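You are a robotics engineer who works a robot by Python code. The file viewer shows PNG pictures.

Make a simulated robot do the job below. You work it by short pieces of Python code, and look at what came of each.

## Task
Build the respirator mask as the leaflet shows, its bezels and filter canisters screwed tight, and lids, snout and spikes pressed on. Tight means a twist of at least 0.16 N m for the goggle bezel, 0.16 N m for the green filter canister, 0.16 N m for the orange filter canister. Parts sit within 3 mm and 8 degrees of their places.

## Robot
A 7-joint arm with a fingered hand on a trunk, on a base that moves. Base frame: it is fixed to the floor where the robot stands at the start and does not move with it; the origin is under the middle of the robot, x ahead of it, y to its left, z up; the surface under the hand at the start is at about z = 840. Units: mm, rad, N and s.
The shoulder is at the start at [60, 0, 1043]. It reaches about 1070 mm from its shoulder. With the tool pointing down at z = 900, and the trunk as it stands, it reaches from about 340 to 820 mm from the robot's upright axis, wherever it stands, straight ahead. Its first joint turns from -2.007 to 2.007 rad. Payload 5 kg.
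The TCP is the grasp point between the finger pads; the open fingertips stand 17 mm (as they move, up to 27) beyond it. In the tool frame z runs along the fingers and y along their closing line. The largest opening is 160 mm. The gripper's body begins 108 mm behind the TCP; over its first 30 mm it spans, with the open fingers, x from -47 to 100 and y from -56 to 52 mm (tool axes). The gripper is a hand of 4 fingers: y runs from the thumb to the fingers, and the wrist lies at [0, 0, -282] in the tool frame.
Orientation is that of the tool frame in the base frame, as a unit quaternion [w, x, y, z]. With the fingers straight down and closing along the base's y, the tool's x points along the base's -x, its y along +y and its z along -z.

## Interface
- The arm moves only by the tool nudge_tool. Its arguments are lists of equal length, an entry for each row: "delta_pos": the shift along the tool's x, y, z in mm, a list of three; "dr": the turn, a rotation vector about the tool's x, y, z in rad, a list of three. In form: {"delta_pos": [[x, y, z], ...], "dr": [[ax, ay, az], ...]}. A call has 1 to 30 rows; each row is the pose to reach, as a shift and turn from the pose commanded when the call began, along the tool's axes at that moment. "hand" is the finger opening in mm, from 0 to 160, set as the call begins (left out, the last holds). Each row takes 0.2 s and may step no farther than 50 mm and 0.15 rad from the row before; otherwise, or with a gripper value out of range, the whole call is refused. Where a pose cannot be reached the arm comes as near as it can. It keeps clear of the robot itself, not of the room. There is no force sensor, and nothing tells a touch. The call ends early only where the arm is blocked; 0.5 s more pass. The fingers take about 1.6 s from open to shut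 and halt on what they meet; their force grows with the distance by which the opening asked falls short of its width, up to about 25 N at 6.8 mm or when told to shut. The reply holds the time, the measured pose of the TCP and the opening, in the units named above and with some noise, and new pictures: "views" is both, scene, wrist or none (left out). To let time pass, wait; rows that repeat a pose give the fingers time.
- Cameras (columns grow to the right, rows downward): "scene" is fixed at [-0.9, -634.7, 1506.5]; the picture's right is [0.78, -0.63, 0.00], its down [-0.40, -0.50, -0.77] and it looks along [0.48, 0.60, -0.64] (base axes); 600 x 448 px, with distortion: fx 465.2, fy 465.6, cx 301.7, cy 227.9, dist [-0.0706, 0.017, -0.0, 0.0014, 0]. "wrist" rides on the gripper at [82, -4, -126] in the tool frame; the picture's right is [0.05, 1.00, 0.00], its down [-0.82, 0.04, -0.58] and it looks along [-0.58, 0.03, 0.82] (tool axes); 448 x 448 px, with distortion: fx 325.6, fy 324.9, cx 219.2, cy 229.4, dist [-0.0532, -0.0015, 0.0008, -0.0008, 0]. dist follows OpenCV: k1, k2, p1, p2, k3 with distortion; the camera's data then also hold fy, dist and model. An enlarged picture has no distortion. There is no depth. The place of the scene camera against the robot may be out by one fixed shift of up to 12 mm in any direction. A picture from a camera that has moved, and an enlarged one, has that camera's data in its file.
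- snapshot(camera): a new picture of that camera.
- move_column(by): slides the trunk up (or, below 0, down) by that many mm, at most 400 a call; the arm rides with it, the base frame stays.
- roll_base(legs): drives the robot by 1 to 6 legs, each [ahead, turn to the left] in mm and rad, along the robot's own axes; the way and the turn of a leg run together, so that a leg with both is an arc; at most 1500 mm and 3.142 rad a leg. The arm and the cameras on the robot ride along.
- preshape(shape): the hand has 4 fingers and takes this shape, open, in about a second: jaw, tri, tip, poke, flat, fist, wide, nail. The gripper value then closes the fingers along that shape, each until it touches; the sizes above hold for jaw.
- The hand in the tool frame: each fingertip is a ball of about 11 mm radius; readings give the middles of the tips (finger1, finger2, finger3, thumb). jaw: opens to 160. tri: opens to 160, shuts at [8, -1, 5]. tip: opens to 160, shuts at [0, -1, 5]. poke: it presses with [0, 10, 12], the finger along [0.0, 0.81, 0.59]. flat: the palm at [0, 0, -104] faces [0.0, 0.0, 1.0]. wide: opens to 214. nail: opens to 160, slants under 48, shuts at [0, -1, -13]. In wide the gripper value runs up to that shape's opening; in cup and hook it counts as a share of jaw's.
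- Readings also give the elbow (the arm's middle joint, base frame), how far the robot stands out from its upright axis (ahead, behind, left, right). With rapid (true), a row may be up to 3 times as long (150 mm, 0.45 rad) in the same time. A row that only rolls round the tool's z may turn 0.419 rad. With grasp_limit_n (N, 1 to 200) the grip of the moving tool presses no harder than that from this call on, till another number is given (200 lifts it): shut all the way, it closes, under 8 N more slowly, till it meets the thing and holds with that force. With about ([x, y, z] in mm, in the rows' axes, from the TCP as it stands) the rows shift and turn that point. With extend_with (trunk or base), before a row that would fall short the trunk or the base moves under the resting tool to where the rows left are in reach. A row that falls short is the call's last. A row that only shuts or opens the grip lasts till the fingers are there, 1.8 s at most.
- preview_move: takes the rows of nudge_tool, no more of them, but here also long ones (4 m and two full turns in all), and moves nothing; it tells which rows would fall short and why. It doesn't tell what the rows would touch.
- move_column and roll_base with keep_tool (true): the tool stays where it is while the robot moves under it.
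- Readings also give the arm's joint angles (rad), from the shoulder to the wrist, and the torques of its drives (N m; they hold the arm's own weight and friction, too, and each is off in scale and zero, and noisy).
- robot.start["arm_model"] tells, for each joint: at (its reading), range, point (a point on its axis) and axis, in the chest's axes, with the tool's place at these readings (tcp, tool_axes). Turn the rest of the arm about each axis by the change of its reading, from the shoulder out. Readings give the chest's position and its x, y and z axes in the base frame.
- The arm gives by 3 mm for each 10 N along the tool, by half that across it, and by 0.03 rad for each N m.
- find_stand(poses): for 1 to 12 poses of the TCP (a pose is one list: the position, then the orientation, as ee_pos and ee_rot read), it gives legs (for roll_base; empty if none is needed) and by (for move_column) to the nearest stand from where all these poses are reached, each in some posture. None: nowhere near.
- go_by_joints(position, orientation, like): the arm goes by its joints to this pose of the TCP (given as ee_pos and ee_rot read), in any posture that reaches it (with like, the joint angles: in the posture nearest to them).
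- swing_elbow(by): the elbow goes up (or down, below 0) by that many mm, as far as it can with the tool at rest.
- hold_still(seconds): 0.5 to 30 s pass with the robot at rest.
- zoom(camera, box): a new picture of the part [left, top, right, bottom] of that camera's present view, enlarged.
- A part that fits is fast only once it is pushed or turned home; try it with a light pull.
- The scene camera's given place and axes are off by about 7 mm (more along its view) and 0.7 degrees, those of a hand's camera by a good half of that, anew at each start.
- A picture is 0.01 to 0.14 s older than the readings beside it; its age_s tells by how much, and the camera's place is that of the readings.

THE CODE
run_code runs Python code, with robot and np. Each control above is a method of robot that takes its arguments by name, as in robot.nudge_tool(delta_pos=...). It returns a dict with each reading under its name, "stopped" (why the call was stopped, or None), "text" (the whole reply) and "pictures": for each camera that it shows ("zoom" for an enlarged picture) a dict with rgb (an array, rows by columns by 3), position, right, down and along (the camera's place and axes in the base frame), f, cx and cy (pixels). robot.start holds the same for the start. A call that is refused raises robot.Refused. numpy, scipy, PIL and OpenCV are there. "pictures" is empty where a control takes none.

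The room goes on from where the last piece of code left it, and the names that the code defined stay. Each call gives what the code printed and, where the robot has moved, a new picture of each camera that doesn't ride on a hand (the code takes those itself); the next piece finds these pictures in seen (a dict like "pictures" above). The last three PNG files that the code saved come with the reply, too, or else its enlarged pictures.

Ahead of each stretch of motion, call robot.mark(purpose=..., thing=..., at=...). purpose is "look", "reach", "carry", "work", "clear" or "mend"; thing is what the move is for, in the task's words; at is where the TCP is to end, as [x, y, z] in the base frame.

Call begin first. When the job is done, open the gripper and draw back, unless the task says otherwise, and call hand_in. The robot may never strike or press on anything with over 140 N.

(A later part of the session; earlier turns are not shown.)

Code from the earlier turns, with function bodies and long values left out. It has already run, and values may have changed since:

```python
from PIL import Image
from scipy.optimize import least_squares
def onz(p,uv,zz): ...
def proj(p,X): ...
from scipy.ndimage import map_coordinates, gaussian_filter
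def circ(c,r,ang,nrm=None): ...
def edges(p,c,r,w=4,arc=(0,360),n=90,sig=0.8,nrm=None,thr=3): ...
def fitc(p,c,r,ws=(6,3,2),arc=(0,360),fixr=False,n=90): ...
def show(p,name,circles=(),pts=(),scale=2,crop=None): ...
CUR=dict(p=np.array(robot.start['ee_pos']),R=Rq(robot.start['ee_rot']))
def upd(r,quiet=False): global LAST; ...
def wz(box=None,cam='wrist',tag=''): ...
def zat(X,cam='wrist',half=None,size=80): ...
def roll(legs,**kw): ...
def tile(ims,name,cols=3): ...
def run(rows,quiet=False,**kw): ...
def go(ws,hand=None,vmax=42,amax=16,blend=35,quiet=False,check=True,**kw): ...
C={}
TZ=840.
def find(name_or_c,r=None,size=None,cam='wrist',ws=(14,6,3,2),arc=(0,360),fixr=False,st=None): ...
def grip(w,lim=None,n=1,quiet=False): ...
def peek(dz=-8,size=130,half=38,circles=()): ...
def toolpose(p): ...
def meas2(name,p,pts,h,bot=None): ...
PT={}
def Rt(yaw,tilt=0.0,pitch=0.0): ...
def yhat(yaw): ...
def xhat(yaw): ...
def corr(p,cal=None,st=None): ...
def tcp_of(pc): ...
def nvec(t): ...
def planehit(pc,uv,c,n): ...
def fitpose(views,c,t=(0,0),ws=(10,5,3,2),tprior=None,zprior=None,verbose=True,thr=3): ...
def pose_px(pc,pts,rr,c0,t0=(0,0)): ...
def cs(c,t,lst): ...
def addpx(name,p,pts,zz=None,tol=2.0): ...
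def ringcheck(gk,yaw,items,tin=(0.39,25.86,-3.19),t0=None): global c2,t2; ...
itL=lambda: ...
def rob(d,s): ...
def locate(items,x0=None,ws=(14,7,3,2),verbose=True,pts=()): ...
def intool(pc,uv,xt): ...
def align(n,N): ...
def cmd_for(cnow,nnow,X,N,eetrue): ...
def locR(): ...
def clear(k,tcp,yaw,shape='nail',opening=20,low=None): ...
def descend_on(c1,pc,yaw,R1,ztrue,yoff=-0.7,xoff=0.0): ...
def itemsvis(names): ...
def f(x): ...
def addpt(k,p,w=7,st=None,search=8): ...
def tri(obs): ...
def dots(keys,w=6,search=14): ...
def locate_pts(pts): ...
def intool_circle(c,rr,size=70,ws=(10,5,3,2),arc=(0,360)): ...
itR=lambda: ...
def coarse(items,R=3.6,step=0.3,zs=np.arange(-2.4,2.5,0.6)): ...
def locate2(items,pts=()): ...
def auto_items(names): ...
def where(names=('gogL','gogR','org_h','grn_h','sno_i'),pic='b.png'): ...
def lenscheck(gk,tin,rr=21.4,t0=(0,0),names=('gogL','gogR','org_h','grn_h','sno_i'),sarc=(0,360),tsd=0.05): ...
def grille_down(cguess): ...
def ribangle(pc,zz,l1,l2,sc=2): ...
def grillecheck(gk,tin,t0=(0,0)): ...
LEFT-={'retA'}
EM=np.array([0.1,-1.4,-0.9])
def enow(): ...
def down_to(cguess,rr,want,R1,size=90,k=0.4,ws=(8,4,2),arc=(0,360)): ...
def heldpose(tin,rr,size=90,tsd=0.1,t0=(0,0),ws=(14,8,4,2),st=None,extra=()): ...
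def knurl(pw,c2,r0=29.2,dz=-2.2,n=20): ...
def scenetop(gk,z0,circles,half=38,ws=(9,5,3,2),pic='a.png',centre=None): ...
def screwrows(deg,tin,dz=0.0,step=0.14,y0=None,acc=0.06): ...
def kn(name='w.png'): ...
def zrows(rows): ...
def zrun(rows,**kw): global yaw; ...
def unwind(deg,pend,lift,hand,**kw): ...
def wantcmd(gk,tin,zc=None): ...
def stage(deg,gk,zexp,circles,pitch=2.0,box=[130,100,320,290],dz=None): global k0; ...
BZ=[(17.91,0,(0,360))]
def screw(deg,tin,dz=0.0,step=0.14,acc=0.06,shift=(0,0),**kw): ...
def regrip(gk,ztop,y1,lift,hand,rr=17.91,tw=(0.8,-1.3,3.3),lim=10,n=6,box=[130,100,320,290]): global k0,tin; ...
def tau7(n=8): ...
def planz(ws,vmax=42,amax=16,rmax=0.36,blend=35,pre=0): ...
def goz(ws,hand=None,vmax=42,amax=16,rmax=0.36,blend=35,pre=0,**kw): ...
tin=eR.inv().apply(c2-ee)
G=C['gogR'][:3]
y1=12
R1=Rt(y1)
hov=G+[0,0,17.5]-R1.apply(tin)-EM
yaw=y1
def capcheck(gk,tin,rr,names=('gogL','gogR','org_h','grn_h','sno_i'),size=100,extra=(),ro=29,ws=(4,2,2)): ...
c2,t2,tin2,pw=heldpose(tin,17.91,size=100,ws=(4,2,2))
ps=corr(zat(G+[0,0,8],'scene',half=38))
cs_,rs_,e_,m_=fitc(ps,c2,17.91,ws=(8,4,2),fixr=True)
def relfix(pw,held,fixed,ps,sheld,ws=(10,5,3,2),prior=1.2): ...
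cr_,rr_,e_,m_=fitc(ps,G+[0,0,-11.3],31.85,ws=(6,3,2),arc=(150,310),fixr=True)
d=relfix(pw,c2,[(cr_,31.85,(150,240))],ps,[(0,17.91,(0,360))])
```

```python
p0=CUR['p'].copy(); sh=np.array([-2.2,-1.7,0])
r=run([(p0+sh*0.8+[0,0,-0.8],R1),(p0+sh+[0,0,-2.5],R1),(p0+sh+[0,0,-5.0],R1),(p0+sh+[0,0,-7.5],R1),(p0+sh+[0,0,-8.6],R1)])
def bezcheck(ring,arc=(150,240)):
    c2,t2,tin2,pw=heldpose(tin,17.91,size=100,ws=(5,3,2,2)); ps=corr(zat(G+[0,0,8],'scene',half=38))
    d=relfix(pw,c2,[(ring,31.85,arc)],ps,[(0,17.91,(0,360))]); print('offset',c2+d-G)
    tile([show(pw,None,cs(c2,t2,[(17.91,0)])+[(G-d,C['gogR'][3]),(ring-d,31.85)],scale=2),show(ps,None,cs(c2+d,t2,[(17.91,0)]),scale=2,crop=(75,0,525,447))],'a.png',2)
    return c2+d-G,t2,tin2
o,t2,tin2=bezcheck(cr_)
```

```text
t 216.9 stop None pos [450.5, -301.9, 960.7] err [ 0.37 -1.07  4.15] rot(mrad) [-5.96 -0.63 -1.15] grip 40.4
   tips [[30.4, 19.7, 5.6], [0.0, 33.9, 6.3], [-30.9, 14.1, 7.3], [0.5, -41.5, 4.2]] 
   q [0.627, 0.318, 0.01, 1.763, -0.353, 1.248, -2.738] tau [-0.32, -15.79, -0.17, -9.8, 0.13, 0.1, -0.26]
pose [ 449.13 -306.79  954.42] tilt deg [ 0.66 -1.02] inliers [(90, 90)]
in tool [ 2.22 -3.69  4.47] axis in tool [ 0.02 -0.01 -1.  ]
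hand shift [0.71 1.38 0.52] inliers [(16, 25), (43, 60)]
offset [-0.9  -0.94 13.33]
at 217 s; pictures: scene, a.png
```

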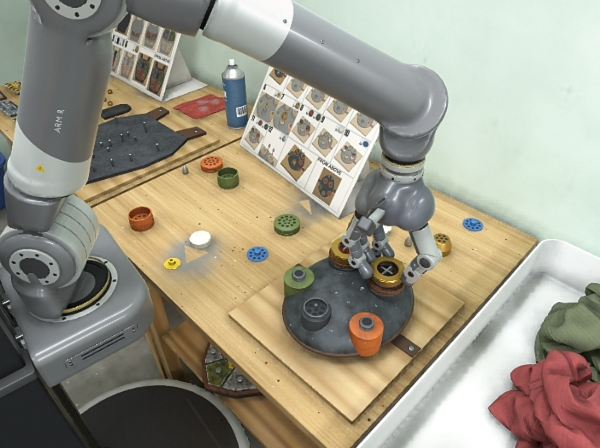

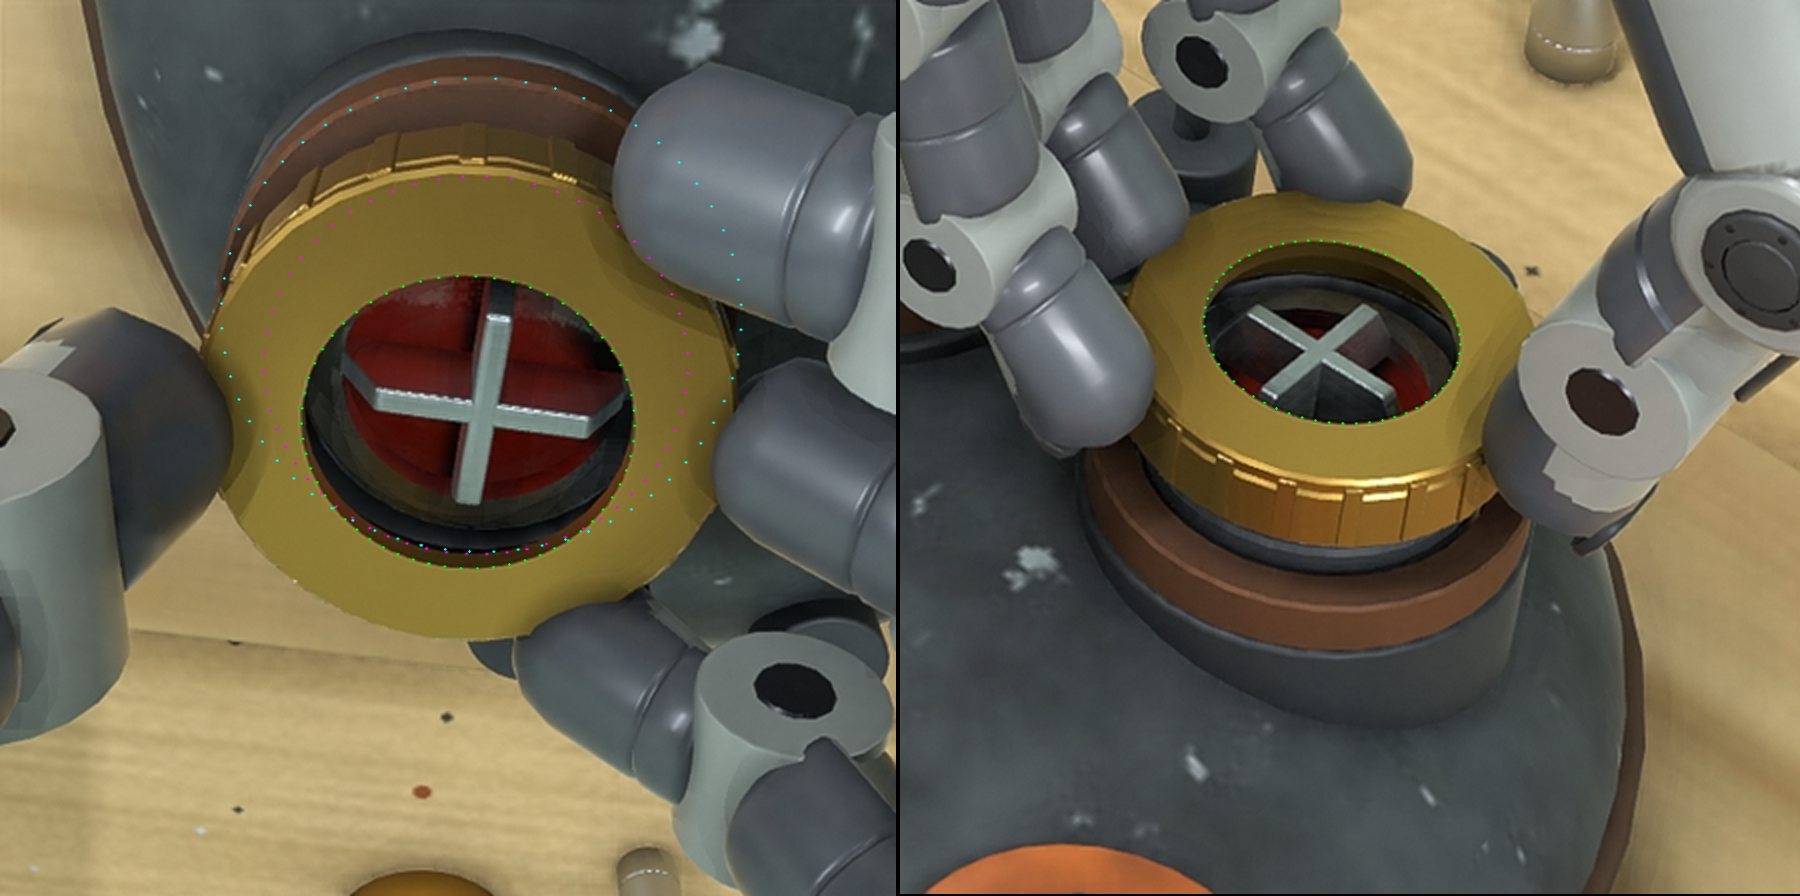

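```python
p0=CUR['p'].copy()
r=run([(p0+np.array(d),R1) for d in ([0.3,0.3,2.8],[1.0,1.0,3.2],[1.2,1.2,2.5],[1.1,1.1,1.0],[1.0,1.0,-0.2])])
o,t2,tin2=bezcheck(cr_)
```

```text
t 218.3 stop None pos [451.3, -302.6, 957.5] err [ 0.17 -2.77  1.15] rot(mrad) [-4.19  1.57 -1.15] grip 40.4
   tips [[30.0, 20.5, 5.4], [0.0, 33.9, 6.3], [-30.9, 14.1, 7.3], [0.5, -41.5, 4.2]] 
   q [0.625, 0.321, 0.012, 1.763, -0.351, 1.243, -2.733] tau [1.84, -18.22, -1.62, -9.69, -0.23, 0.31, -0.23]
pose [ 449.83 -305.05  952.09] tilt deg [ 0.13 -0.3 ] inliers [(90, 90)]
in tool [ 2.05 -3.57  5.03] axis in tool [ 0.01 -0.   -1.  ]
hand shift [ 1.52  1.   -0.88] inliers [(19, 26), (60, 60)]
offset [0.61 0.43 9.6 ]
at 218 s; pictures: scene, a.png
```

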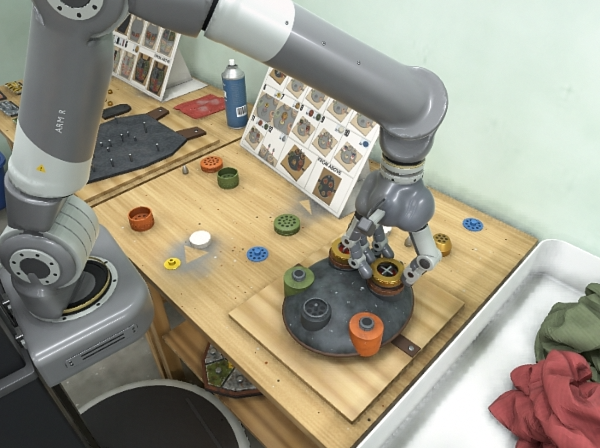

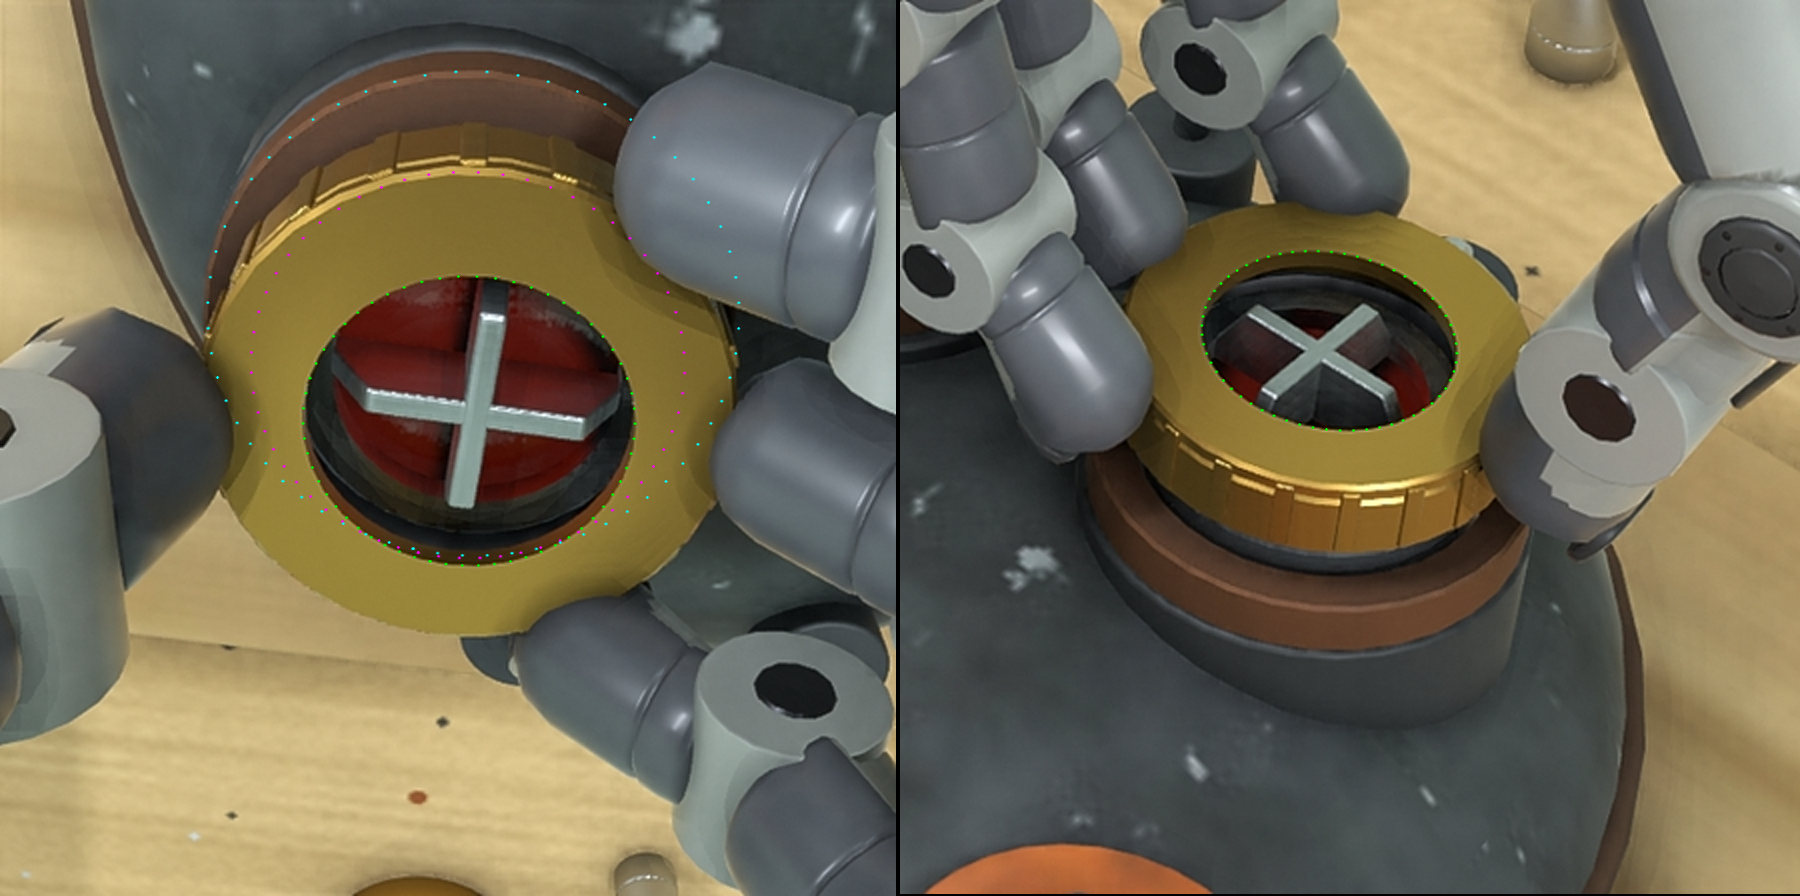

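```python
print(scenetop('gogR',10.1,BZ,pic=None)); tin=tin2.copy(); k0=wz([130,100,320,290])
robot.mark(purpose='work',thing='goggle bezel',at=[451,-302,955])
z=stage(190,'gogR',10.17-190/180,BZ,dz=-0.6)
```

```text
top above ref 10.31 inliers 60 60
10.308263973668895
t 223.7 stop None pos [449.8, -308.5, 957.7] err [ 1.86 -1.11  1.95] rot(mrad) [ 2.    0.03 -2.91] grip 39.8
   tips [[30.0, 20.5, 5.4], [-0.7, 34.3, 5.9], [-29.7, 14.0, 8.0], [0.5, -41.5, 4.2]] 
   q [0.152, 0.377, -0.59, 1.758, -0.117, 1.269, 0.361] tau [1.19, -18.02, -6.15, -9.51, -0.78, 0.31, -0.22]
top above ref 9.25 inliers 43 47
expected 9.11 yaw -178.00000000000009 tau7 -0.22
at 224 s; pictures: scene, w.png
```

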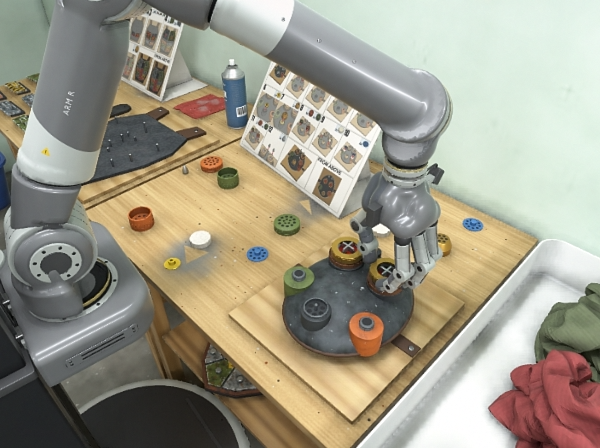

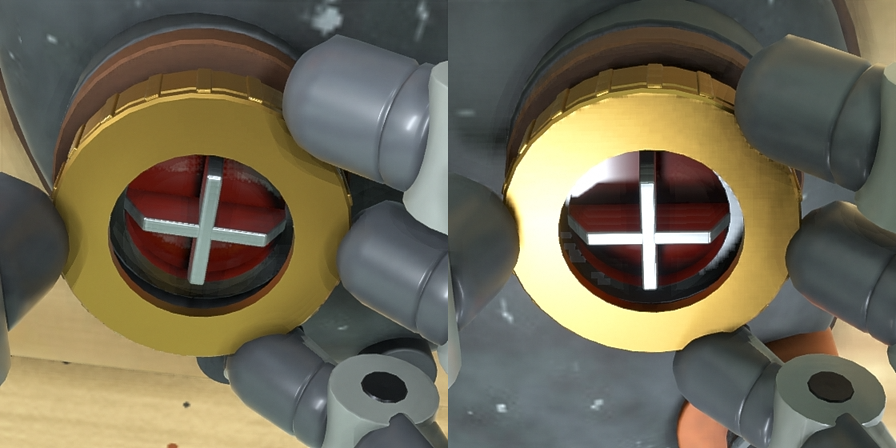

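```python
z=stage(180,'gogR',8.25,BZ,dz=-0.5)
```

```text
t 229.0 stop None pos [452.5, -301.4, 956.7] err [ 0.71 -1.29  1.45] rot(mrad) [-0.03  2.   -0.91] grip 40.2
   tips [[30.0, 20.5, 5.4], [-0.2, 33.6, 5.1], [-29.6, 14.6, 7.4], [0.5, -41.5, 4.2]] 
   q [-0.361, 0.885, -1.494, 1.761, 0.396, 1.665, 2.869] tau [-0.53, -17.36, -12.29, -6.27, -0.69, 0.61, -0.11]
top above ref 8.26 inliers 60 60
expected 8.25 yaw -358.0000000000002 tau7 -0.11
at 229 s; pictures: scene, w.png
```

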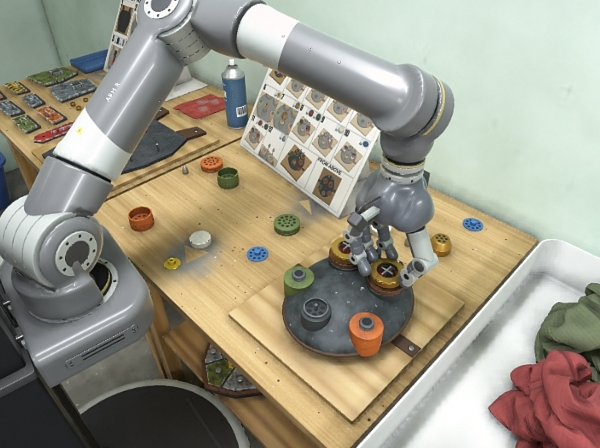

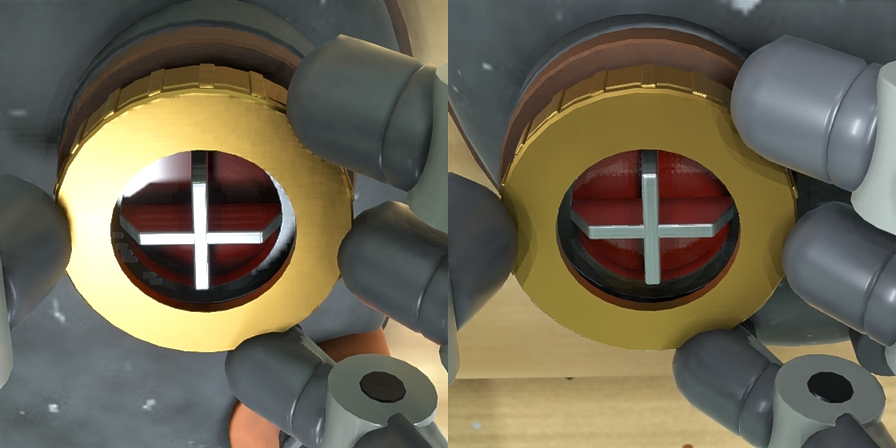

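```python
def unwind(deg,pend,lift,hand,**kw):
    p0=CUR['p'].copy(); pend=np.array(pend,float); top=np.array([pend[0],pend[1],max(p0[2],pend[2])+lift]); a=np.radians(deg)
    rows=[(np.r_[0.5*(p0+pend)[:2],p0[2]],0.0),(np.r_[pend[:2],p0[2]+0.45*(top-p0)[2]],0.04),(top,0.18)]
    mid=a-0.36
    for N in range(1,26):
        v=np.minimum(np.minimum(0.15+np.arange(1,N+1)*0.12,0.15+np.arange(N,0,-1)*0.12),0.41)
        if v.sum()>=mid: break
    for s in np.cumsum(v)/v.sum()*mid: rows.append((top,0.18+s))
    rows+=[(top+0.55*(pend-top),a-0.05),(pend,a)]
    return zrun(rows,hand=float(hand),**kw)
def stage(deg,gk,zexp,circles,pitch=2.0,box=[130,100,320,290],dz=None,**kw):
    global k0
    r=screw(deg,tin,dz=-pitch*deg/360 if dz is None else dz,**kw)
    k1=wz(box); tile([k0['rgb'],k1['rgb']],'w.png',2); k0=k1
    z=scenetop(gk,zexp,circles,pic=None); print('expected %.2f'%zexp,'yaw',yaw,'tau7',r['joint torques'][6]); return z
regrip('gogR',8.26,12,11,60,tw=(0.8,-1.6,3.3),n=5)
z=stage(372,'gogR',8.26-372/180,BZ,step=0.25,acc=0.09,rapid=True)
```

```text
t 234.5 stop None pos [451.5, -303.4, 955.0] err [ 0.41 -2.05  0.93] rot(mrad) [ 1.99  0.21 -3.14] grip 60.3
   tips [[29.8, 40.9, 6.4], [0.2, 40.4, 7.2], [-29.9, 41.0, 5.8], [0.5, -43.6, 3.6]] 
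   q [0.536, 0.328, -0.101, 1.765, -0.302, 1.237, -2.772] tau [-0.15, -19.58, -1.22, -10.4, 0.24, 0.36, -0.21]
t 236.4 stop None pos [451.4, -302.9, 955.2] err [ 0.31 -1.55  1.13] rot(mrad) [ 1.99  0.21 -5.13] grip 43.6
   tips [[30.1, 21.6, 6.8], [0.0, 36.5, 7.0], [-29.3, 18.2, 6.8], [0.5, -43.6, 3.6]] 
   q [0.534, 0.328, -0.101, 1.765, -0.302, 1.237, -2.77] tau [0.02, -20.23, -1.66, -10.93, 0.01, 0.01, -0.19]
pose [ 451.11 -305.23  949.62] tilt deg [-0.02 -0.04] inliers [(90, 90)]
in tool [ 2.14 -2.58  3.75]
centre mismatch [1.1  1.24]
t 242.5 stop None pos [452.0, -302.8, 953.1] err [ 0.33 -1.06  1.09] rot(mrad) [-4.  2. -6.] grip 40.8
   tips [[29.5, 19.2, 7.3], [1.2, 34.3, 7.4], [-29.7, 17.7, 5.7], [0.3, -41.0, 4.3]] 
   q [-0.361, 1.014, -1.592, 1.768, 0.464, 1.785, 2.775] tau [-0.32, -19.65, -13.81, -6.38, 0.14, 0.33, -0.18]
top above ref 6.21 inliers 60 60
expected 6.19 yaw -360.0 tau7 -0.18
at 242 s; pictures: scene, w.png
```

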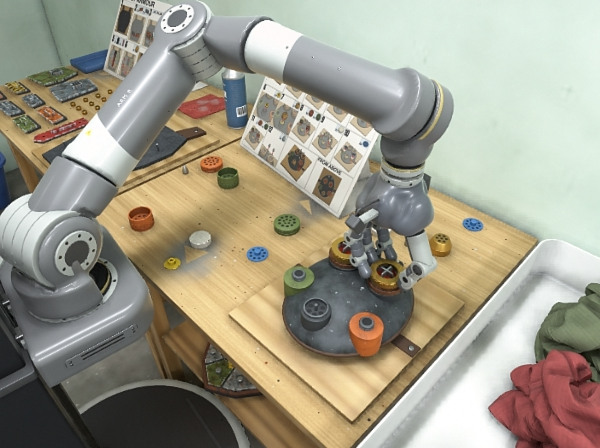

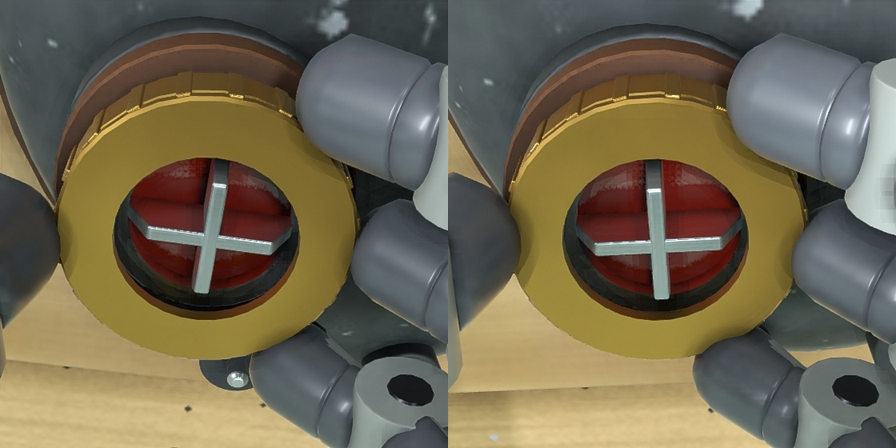

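```python
regrip('gogR',6.21,12,11,61,tw=(0.8,-1.6,3.3),n=6)
z=stage(360,'gogR',4.3,BZ,step=0.25,acc=0.07,rapid=True)
```

```text
t 247.9 stop None pos [451.9, -302.5, 953.0] err [ 0.81 -1.15  0.98] rot(mrad) [-0.21  1.99  0.84] grip 61.5
   tips [[29.5, 40.6, 6.2], [0.1, 42.0, 5.3], [-30.4, 41.5, 6.1], [0.2, -42.8, 3.7]] 
   q [0.469, 0.332, -0.178, 1.766, -0.276, 1.236, -2.798] tau [-0.31, -19.92, -1.89, -11.28, 0.24, 0.14, -0.09]
t 250.0 stop None pos [451.3, -301.9, 953.9] err [ 0.21 -0.55  1.88] rot(mrad) [-0.21  1.99 -1.15] grip 43.5
   tips [[30.5, 20.4, 6.7], [-0.1, 36.0, 6.0], [-29.6, 18.2, 6.4], [0.2, -42.8, 3.7]] 
   q [0.469, 0.33, -0.178, 1.766, -0.274, 1.236, -2.794] tau [0.14, -19.42, -1.89, -11.12, 0.0, -0.06, -0.24]
pose [ 451.33 -305.14  947.21] tilt deg [-0.01 -0.04] inliers [(90, 90)]
in tool [ 2.24 -3.05  4.72]
centre mismatch [1.11 1.72]
t 256.0 stop None pos [450.0, -303.4, 952.0] err [-1.09 -2.05  1.98] rot(mrad) [-1.99 -0.21 -1.15] grip 41.3
   tips [[29.7, 17.1, 6.0], [1.0, 34.6, 6.0], [-29.8, 18.7, 7.3], [-0.3, -39.4, 3.9]] 
   q [-0.36, 0.998, -1.576, 1.768, 0.456, 1.77, 2.573] tau [-0.93, -18.46, -13.27, -7.9, 1.25, 0.72, 0.19]
top above ref 4.33 inliers 60 60
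expected 4.30 yaw -348.0 tau7 0.19
at 256 s; pictures: scene, w.png
```

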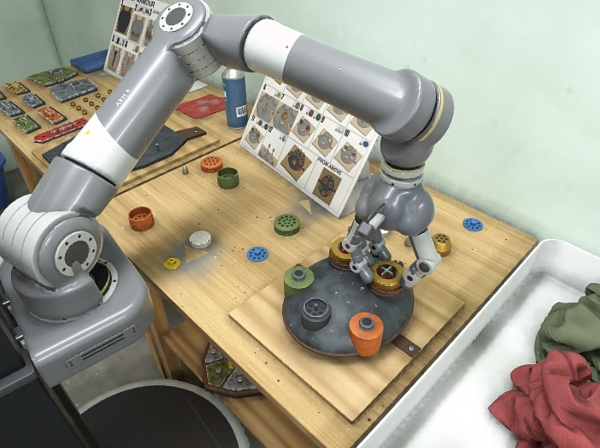

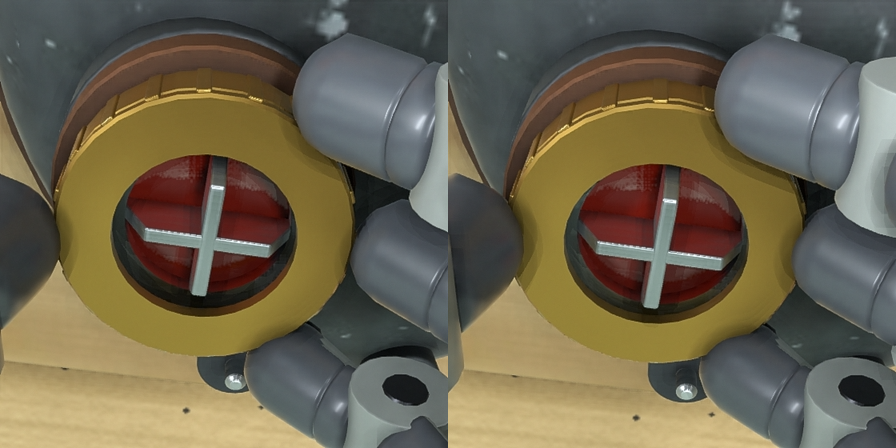

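```python
robot.mark(purpose='clear',thing='goggle bezel',at=[410,-240,1015])
p0=CUR['p'].copy()
r=goz([(p0+[0,0,40],yaw+6),([410,-240,1015],-270)],hand=61,pre=2,blend=20)
print(scenetop('gogR',4.3,BZ,pic=None),scenetop('gogL',4.2,BZ,pic=None))
robot.mark(purpose='reach',thing='valve disc',at=[215,48,846])
r=upd(robot.preshape(shape='nail'))
r=roll([[-100,0]])
S=C['sno_i'][:3]; pw=corr(zat(S,size=70)); ps=corr(zat(S,'scene',half=25)); PW_S=pw
tile([show(pw,None,[(S,C['sno_i'][3])]),show(ps,None,[(S,C['sno_i'][3])],crop=(75,0,525,447))],'a.png',2)
l=wz([258,98,308,148],'scene'); Image.fromarray(l['rgb']).resize((1200,896),Image.LANCZOS).save('l.png')
```

```text
t 259.1 stop None pos [410.1, -240.5, 1014.2] err [ 0.1 -0.5 -0.8] rot(mrad) [ 4.24 -1.41  1.41] grip 61.8
   tips [[30.1, 41.0, 6.0], [-0.1, 40.4, 5.3], [-29.9, 40.2, 6.3], [0.0, -43.5, 4.1]] 
   q [-0.649, 0.483, -1.515, 1.899, 0.077, 1.494, 1.677] tau [1.15, -9.61, -7.66, -10.71, -0.01, 0.16, -0.13]
top above ref 4.33 inliers 60 60
top above ref 4.23 inliers 50 50
4.334681439348267 4.22908992767303
t 260.0 stop None pos [410.3, -240.8, 1014.2] err [ 0.3 -0.8 -0.8] rot(mrad) [ 4.24  1.41 -2.83] grip 160.0
   tips [[29.9, 120.7, -11.4], [-0.2, 90.5, 7.1], [-30.4, 116.6, -9.2], [-0.1, -89.7, 5.2]] 
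   q [-0.648, 0.485, -1.513, 1.897, 0.077, 1.497, 1.679] tau [-0.13, -9.55, -7.52, -10.33, 0.03, 0.14, -0.16]
base [-134.6, 1.4, -0.004] [-133.0, 0.0, 1043.0] [[1.0, -0.0004, 0.0005], [0.0004, 1.0, 0.0], [-0.0005, 0.0, 1.0]]
t 261.3 stop None pos [310.7, -240.6, 1015.6] err [ 0.1  -0.38  1.8 ] rot(mrad) [ 4.24  1.42 -3.23] grip 159.4
   tips [[30.6, 124.2, -13.6], [0.0, 89.8, 6.2], [-29.7, 124.4, -14.5], [-0.2, -93.8, 4.3]] 
   q [-0.648, 0.485, -1.513, 1.897, 0.077, 1.497, 1.679] tau [-0.66, -10.48, -7.35, -10.42, 0.07, 0.07, -0.2]
at 261 s; pictures: scene, a.png, l.png
```

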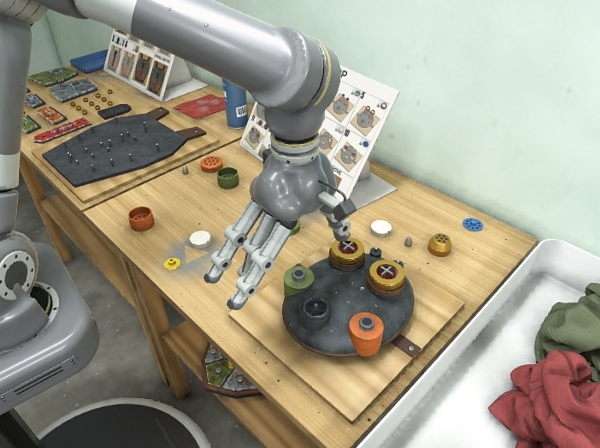

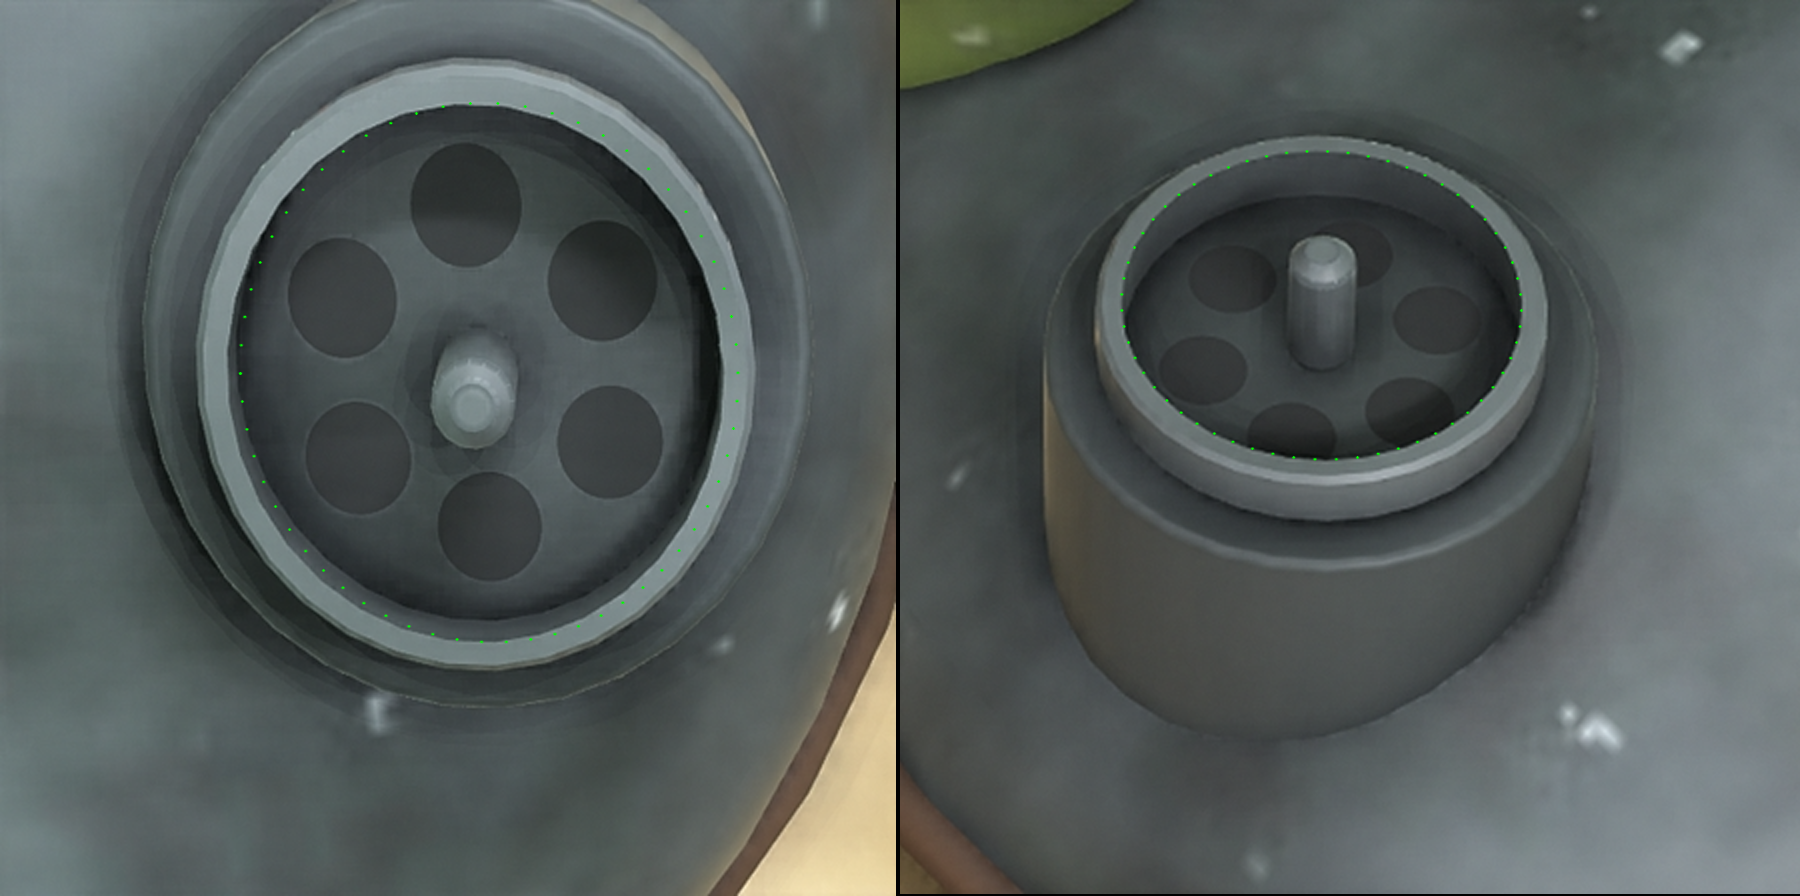

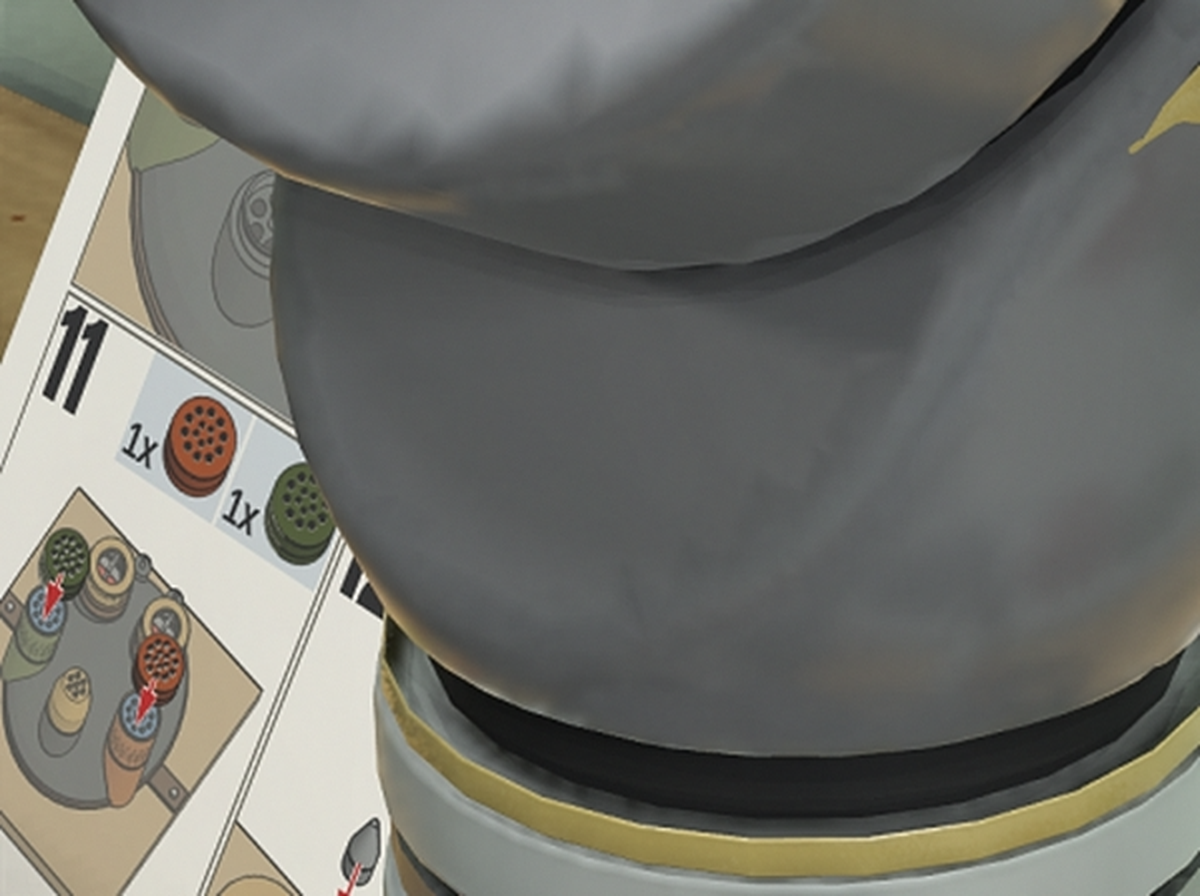

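```python
print(C['valve_h'],PT['valve'])
Vh=np.array([215.1,48.2,TZ+11.1]); R1=Rt(-270,0.03); want=np.array([0.8,-1.5,-0.8-4.8])
tp=Vh-R1.apply(want)-EM; print(tp)
r=go([(np.array([235,-20,965.]),R1),(tp+[0,0,26],R1)],hand=17,blend=60)
pw=wz(); Image.fromarray(pw['rgb']).resize((896,896),Image.LANCZOS).save('w.png')
t_,pw,c2=intool_circle(Vh,3.55,size=50,ws=(14,7,3,2)); show(pw,'a.png',[(c2,3.55),(c2,7),(c2-[0,0,8.5],16.5)])
```

```text
[215.14  48.24 851.37   3.55] [215.38  48.79 850.23   7.03]
[213.33  50.4  846.66]
t 264.0 stop None pos [213.1, 52.2, 874.2] err [-0.23  1.8   1.54] rot(mrad) [ 1.33 -0.3  -5.68] grip 22.8
   tips [[30.6, 124.2, -13.6], [-0.2, 18.4, -12.1], [-29.7, 124.4, -14.5], [-0.2, -27.2, -14.1]] 
   q [-1.637, 0.913, -1.799, 2.506, 0.562, 1.415, 1.923] tau [0.35, -10.49, -9.73, -6.68, -0.11, 0.27, -0.23]
pose [216.78  32.09 884.1 ] tilt deg [0.01 0.  ] inliers [(42, 42)]
in tool [ 21.64  -1.41 -10.18]
at 264 s; pictures: scene, w.png, a.png
```

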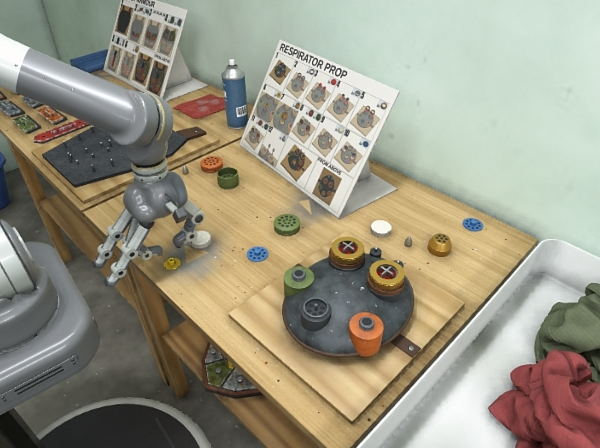

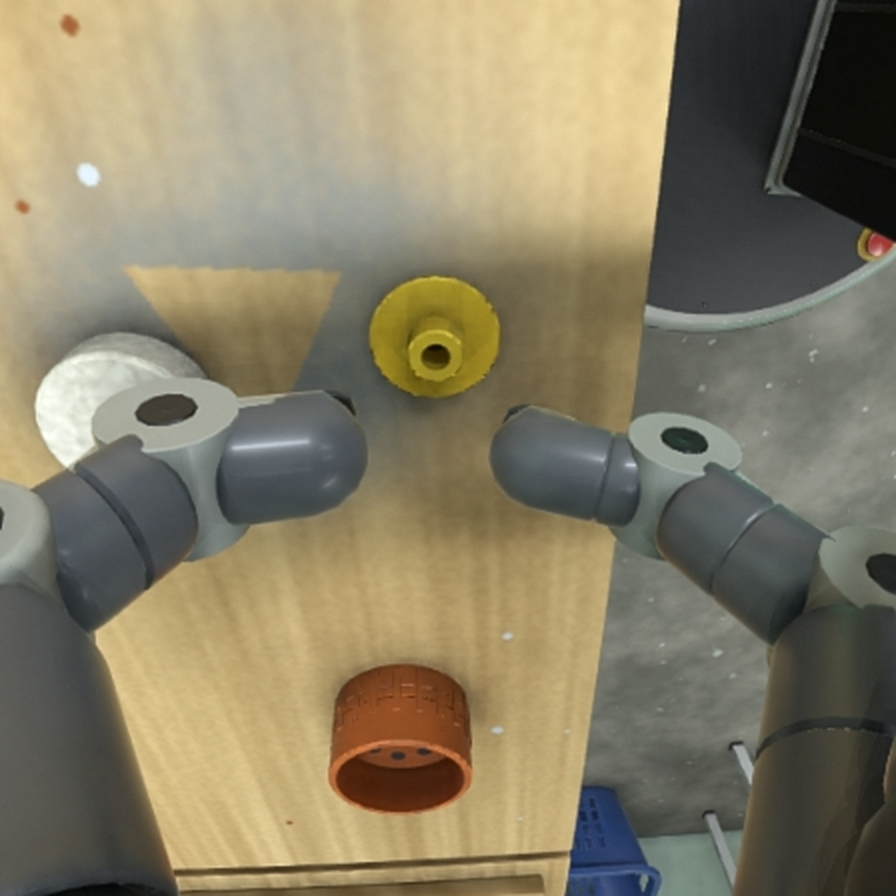

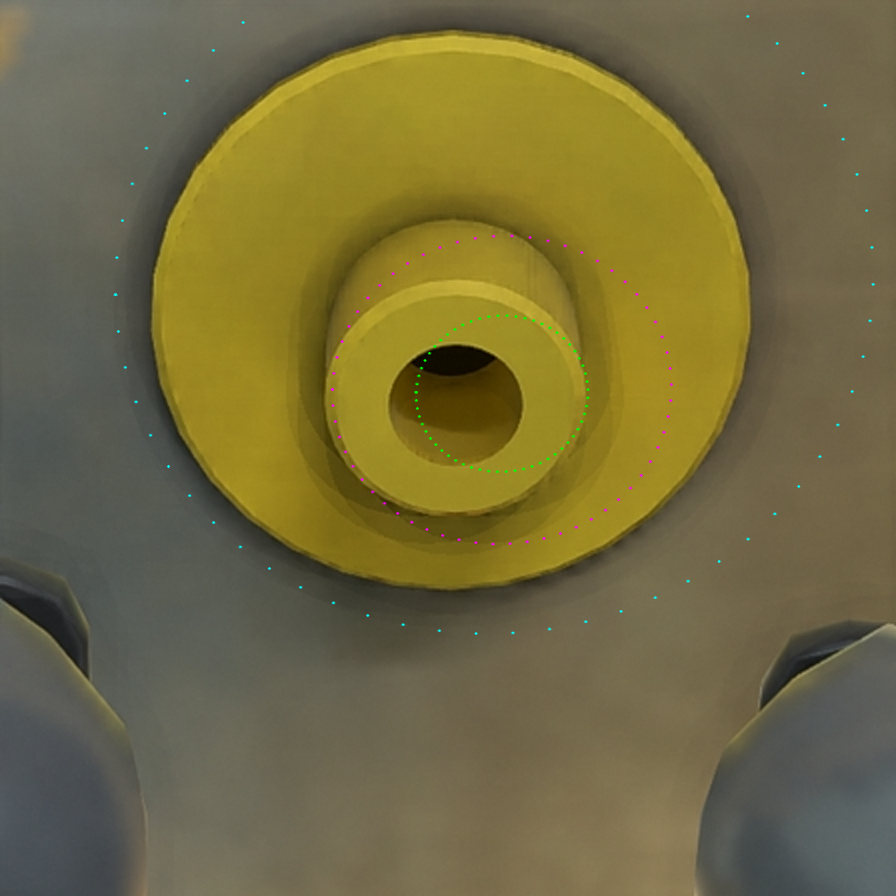

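```python
pw=corr(zat(Vh,size=50)); ee,eR=tcp_of(pw)
def gridfit(pc,c,circles,span=4,step=0.5):
    """coarse search in x,y of the centre for the strongest edges on these circles (r,dz)"""
    img=gaussian_filter(pc['rgb'].astype(float),(1.5,1.5,0)); gy,gx=np.gradient(img,axis=(0,1)); g=np.sqrt(np.sqrt((gx**2+gy**2).sum(2)))
    ang=np.linspace(0,2*np.pi,48,endpoint=False); best=(-1,None)
    for dx in np.arange(-span,span+.01,step):
        for dy in np.arange(-span,span+.01,step):
            uv=np.concatenate([proj(pc,circ(c+[dx,dy,dz],rr,ang)) for rr,dz in circles])
            s=map_coordinates(g,[uv[:,1],uv[:,0]],order=1).mean()
            if s>best[0]: best=(s,c+[dx,dy,0])
    return best[1]
c0=gridfit(pw,Vh,[(3.55,0),(16.5,-9.3)],step=0.25); print(c0)
c1,r1,e,m=fitc(pw,c0,3.55,ws=(6,3,2)); print(c1,r1,m)
for dz in (-8,-9,-10):
    c3,r3,e,m=fitc(pw,c0+[0,0,dz],16.5,ws=(8,3,2),arc=(10,170)); print(dz,c3,r3,m)
print(eR.inv().apply(c1-ee),ee,CUR['p'])
ps=corr(zat(Vh,'scene',half=16)); tile([show(pw,None,[(c1,r1),(c1-[0,0,9.3],16.5)]),show(ps,None,[(Vh,3.55),(Vh-[0,0,11.1],16.5)],crop=(75,0,525,447))],'a.png',2)
```

```text
[217.1   48.95 851.31]
[217.17  48.93 851.31] 3.5848518969536967 0.009053519721218706
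-8 [217.47  48.35 843.31] 16.371046181730446 0.026292112189848282
-9 [217.43  48.82 842.31] 16.478137659772337 0.02539992027613458
-10 [217.39  49.28 841.31] 16.585912425270603 0.026112094221600657
[ 4.8  -2.72 22.59] [215.15  53.73 873.97] [213.33  50.4  872.66]
at 264 s; pictures: a.png
```

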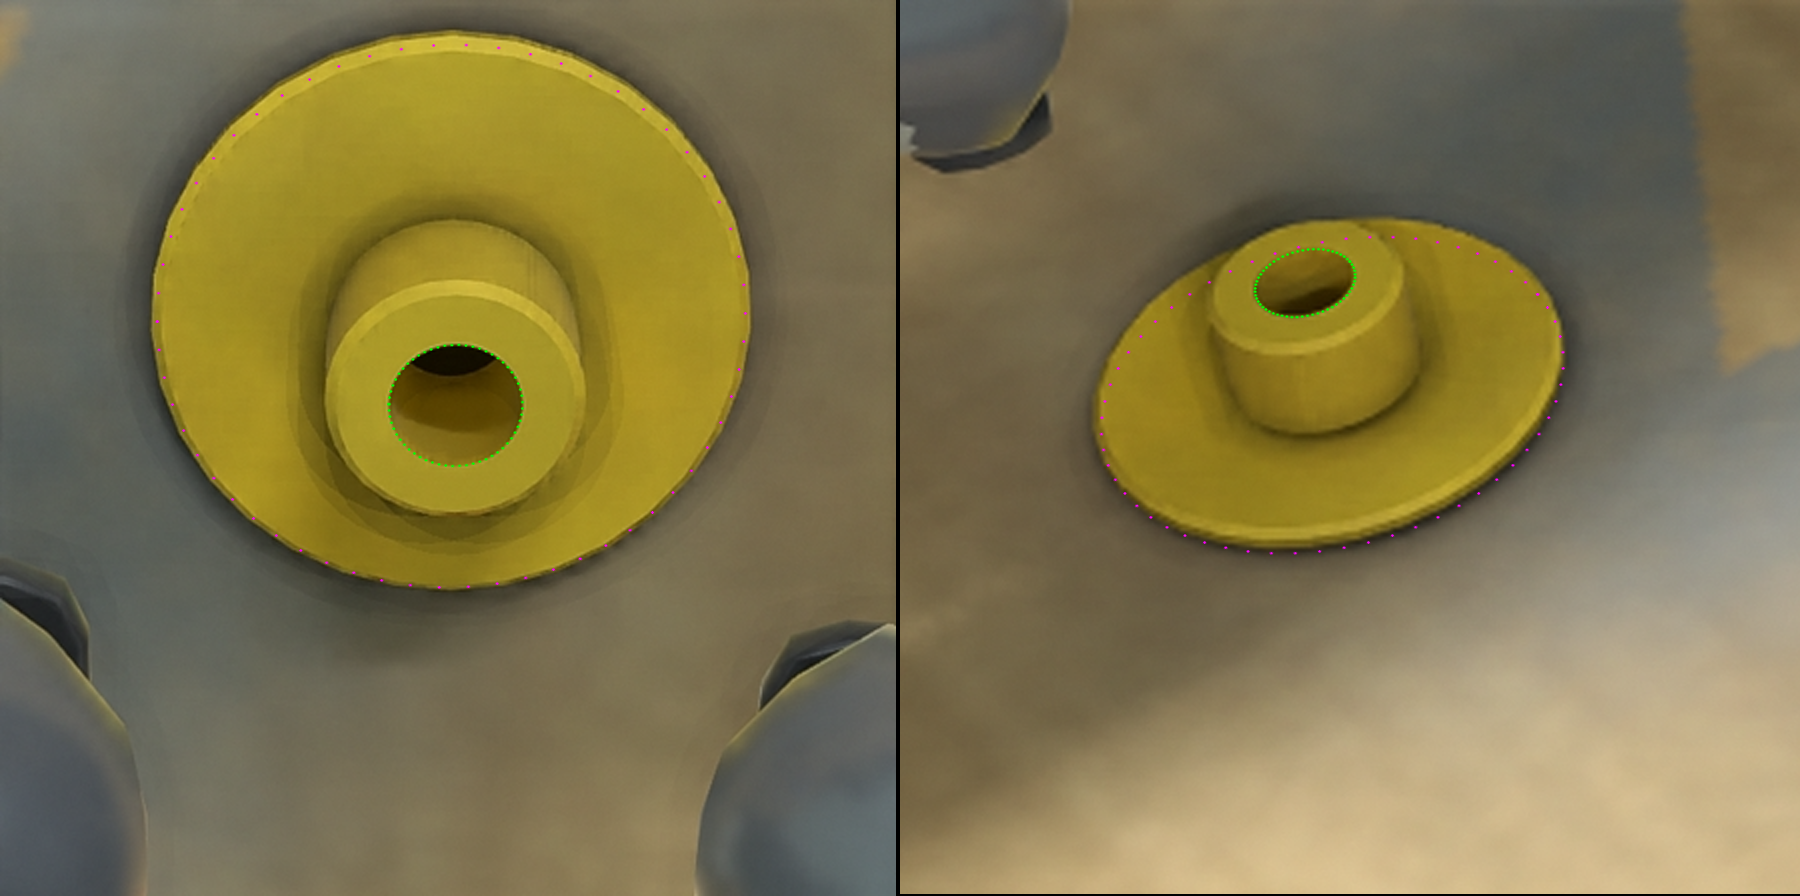

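```python
tv=eR.inv().apply(c1-ee); d=eR.apply(tv-want); print(d)
p0=CUR['p'].copy(); tp=p0+d
r=go([(p0+[d[0],d[1],0.45*d[2]],R1),(tp,R1)],vmax=9,amax=5,blend=4)
def valve_in(guess,st=None,size=50):
    ee,eR=tcp_of(corr(wz())); pw=corr(zat(ee+eR.apply(guess),size=size),st=st); ee,eR=tcp_of(pw)
    c0=gridfit(pw,ee+eR.apply(guess),[(3.58,0),(16.5,-9.2)],step=0.25,span=3)
    a0=np.degrees(np.arctan2(*(c0-pw['position'])[1::-1]))
    c2,t2=fitpose([(pw,[(3.58,0,(0,360)),(16.5,-9.2,(a0-25,a0+25)),(16.5,-10.2,(a0+140,a0+220))])],c0,(0,0),ws=(6,3,2),tprior=(np.zeros(2),0.03))
    t=eR.inv().apply(c2-ee); print('in tool',t); return t,pw,c2,t2
t_,pw,c2,t2=valve_in(want); ps=corr(zat(Vh,'scene',half=22))
tile([show(pw,None,cs(c2,t2,[(3.58,0),(16.5,-9.2)])),show(ps,None,[],crop=(75,0,525,447))],'a.png',2)
```

```text
[  0.36  -4.   -28.21]
t 265.3 stop None pos [216.7, 48.0, 846.8] err [3.01 1.6  2.35] rot(mrad) [ 2.74  1.11 -5.7 ] grip 17.1
   tips [[29.6, 124.8, -15.1], [-0.2, 18.4, -12.1], [-29.9, 123.8, -15.8], [-0.2, -20.6, -14.0]] 
   q [-1.569, 0.929, -1.703, 2.525, 0.663, 1.358, 1.887] tau [-0.83, -10.26, -9.94, -5.57, 0.04, 0.11, -0.14]
pose [216.08  48.13 850.15] tilt deg [-0.41 -0.1 ] inliers [(90, 90), (12, 12), (20, 20)]
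in tool [ 0.55  0.39 -5.08]
at 265 s; pictures: scene, a.png
```

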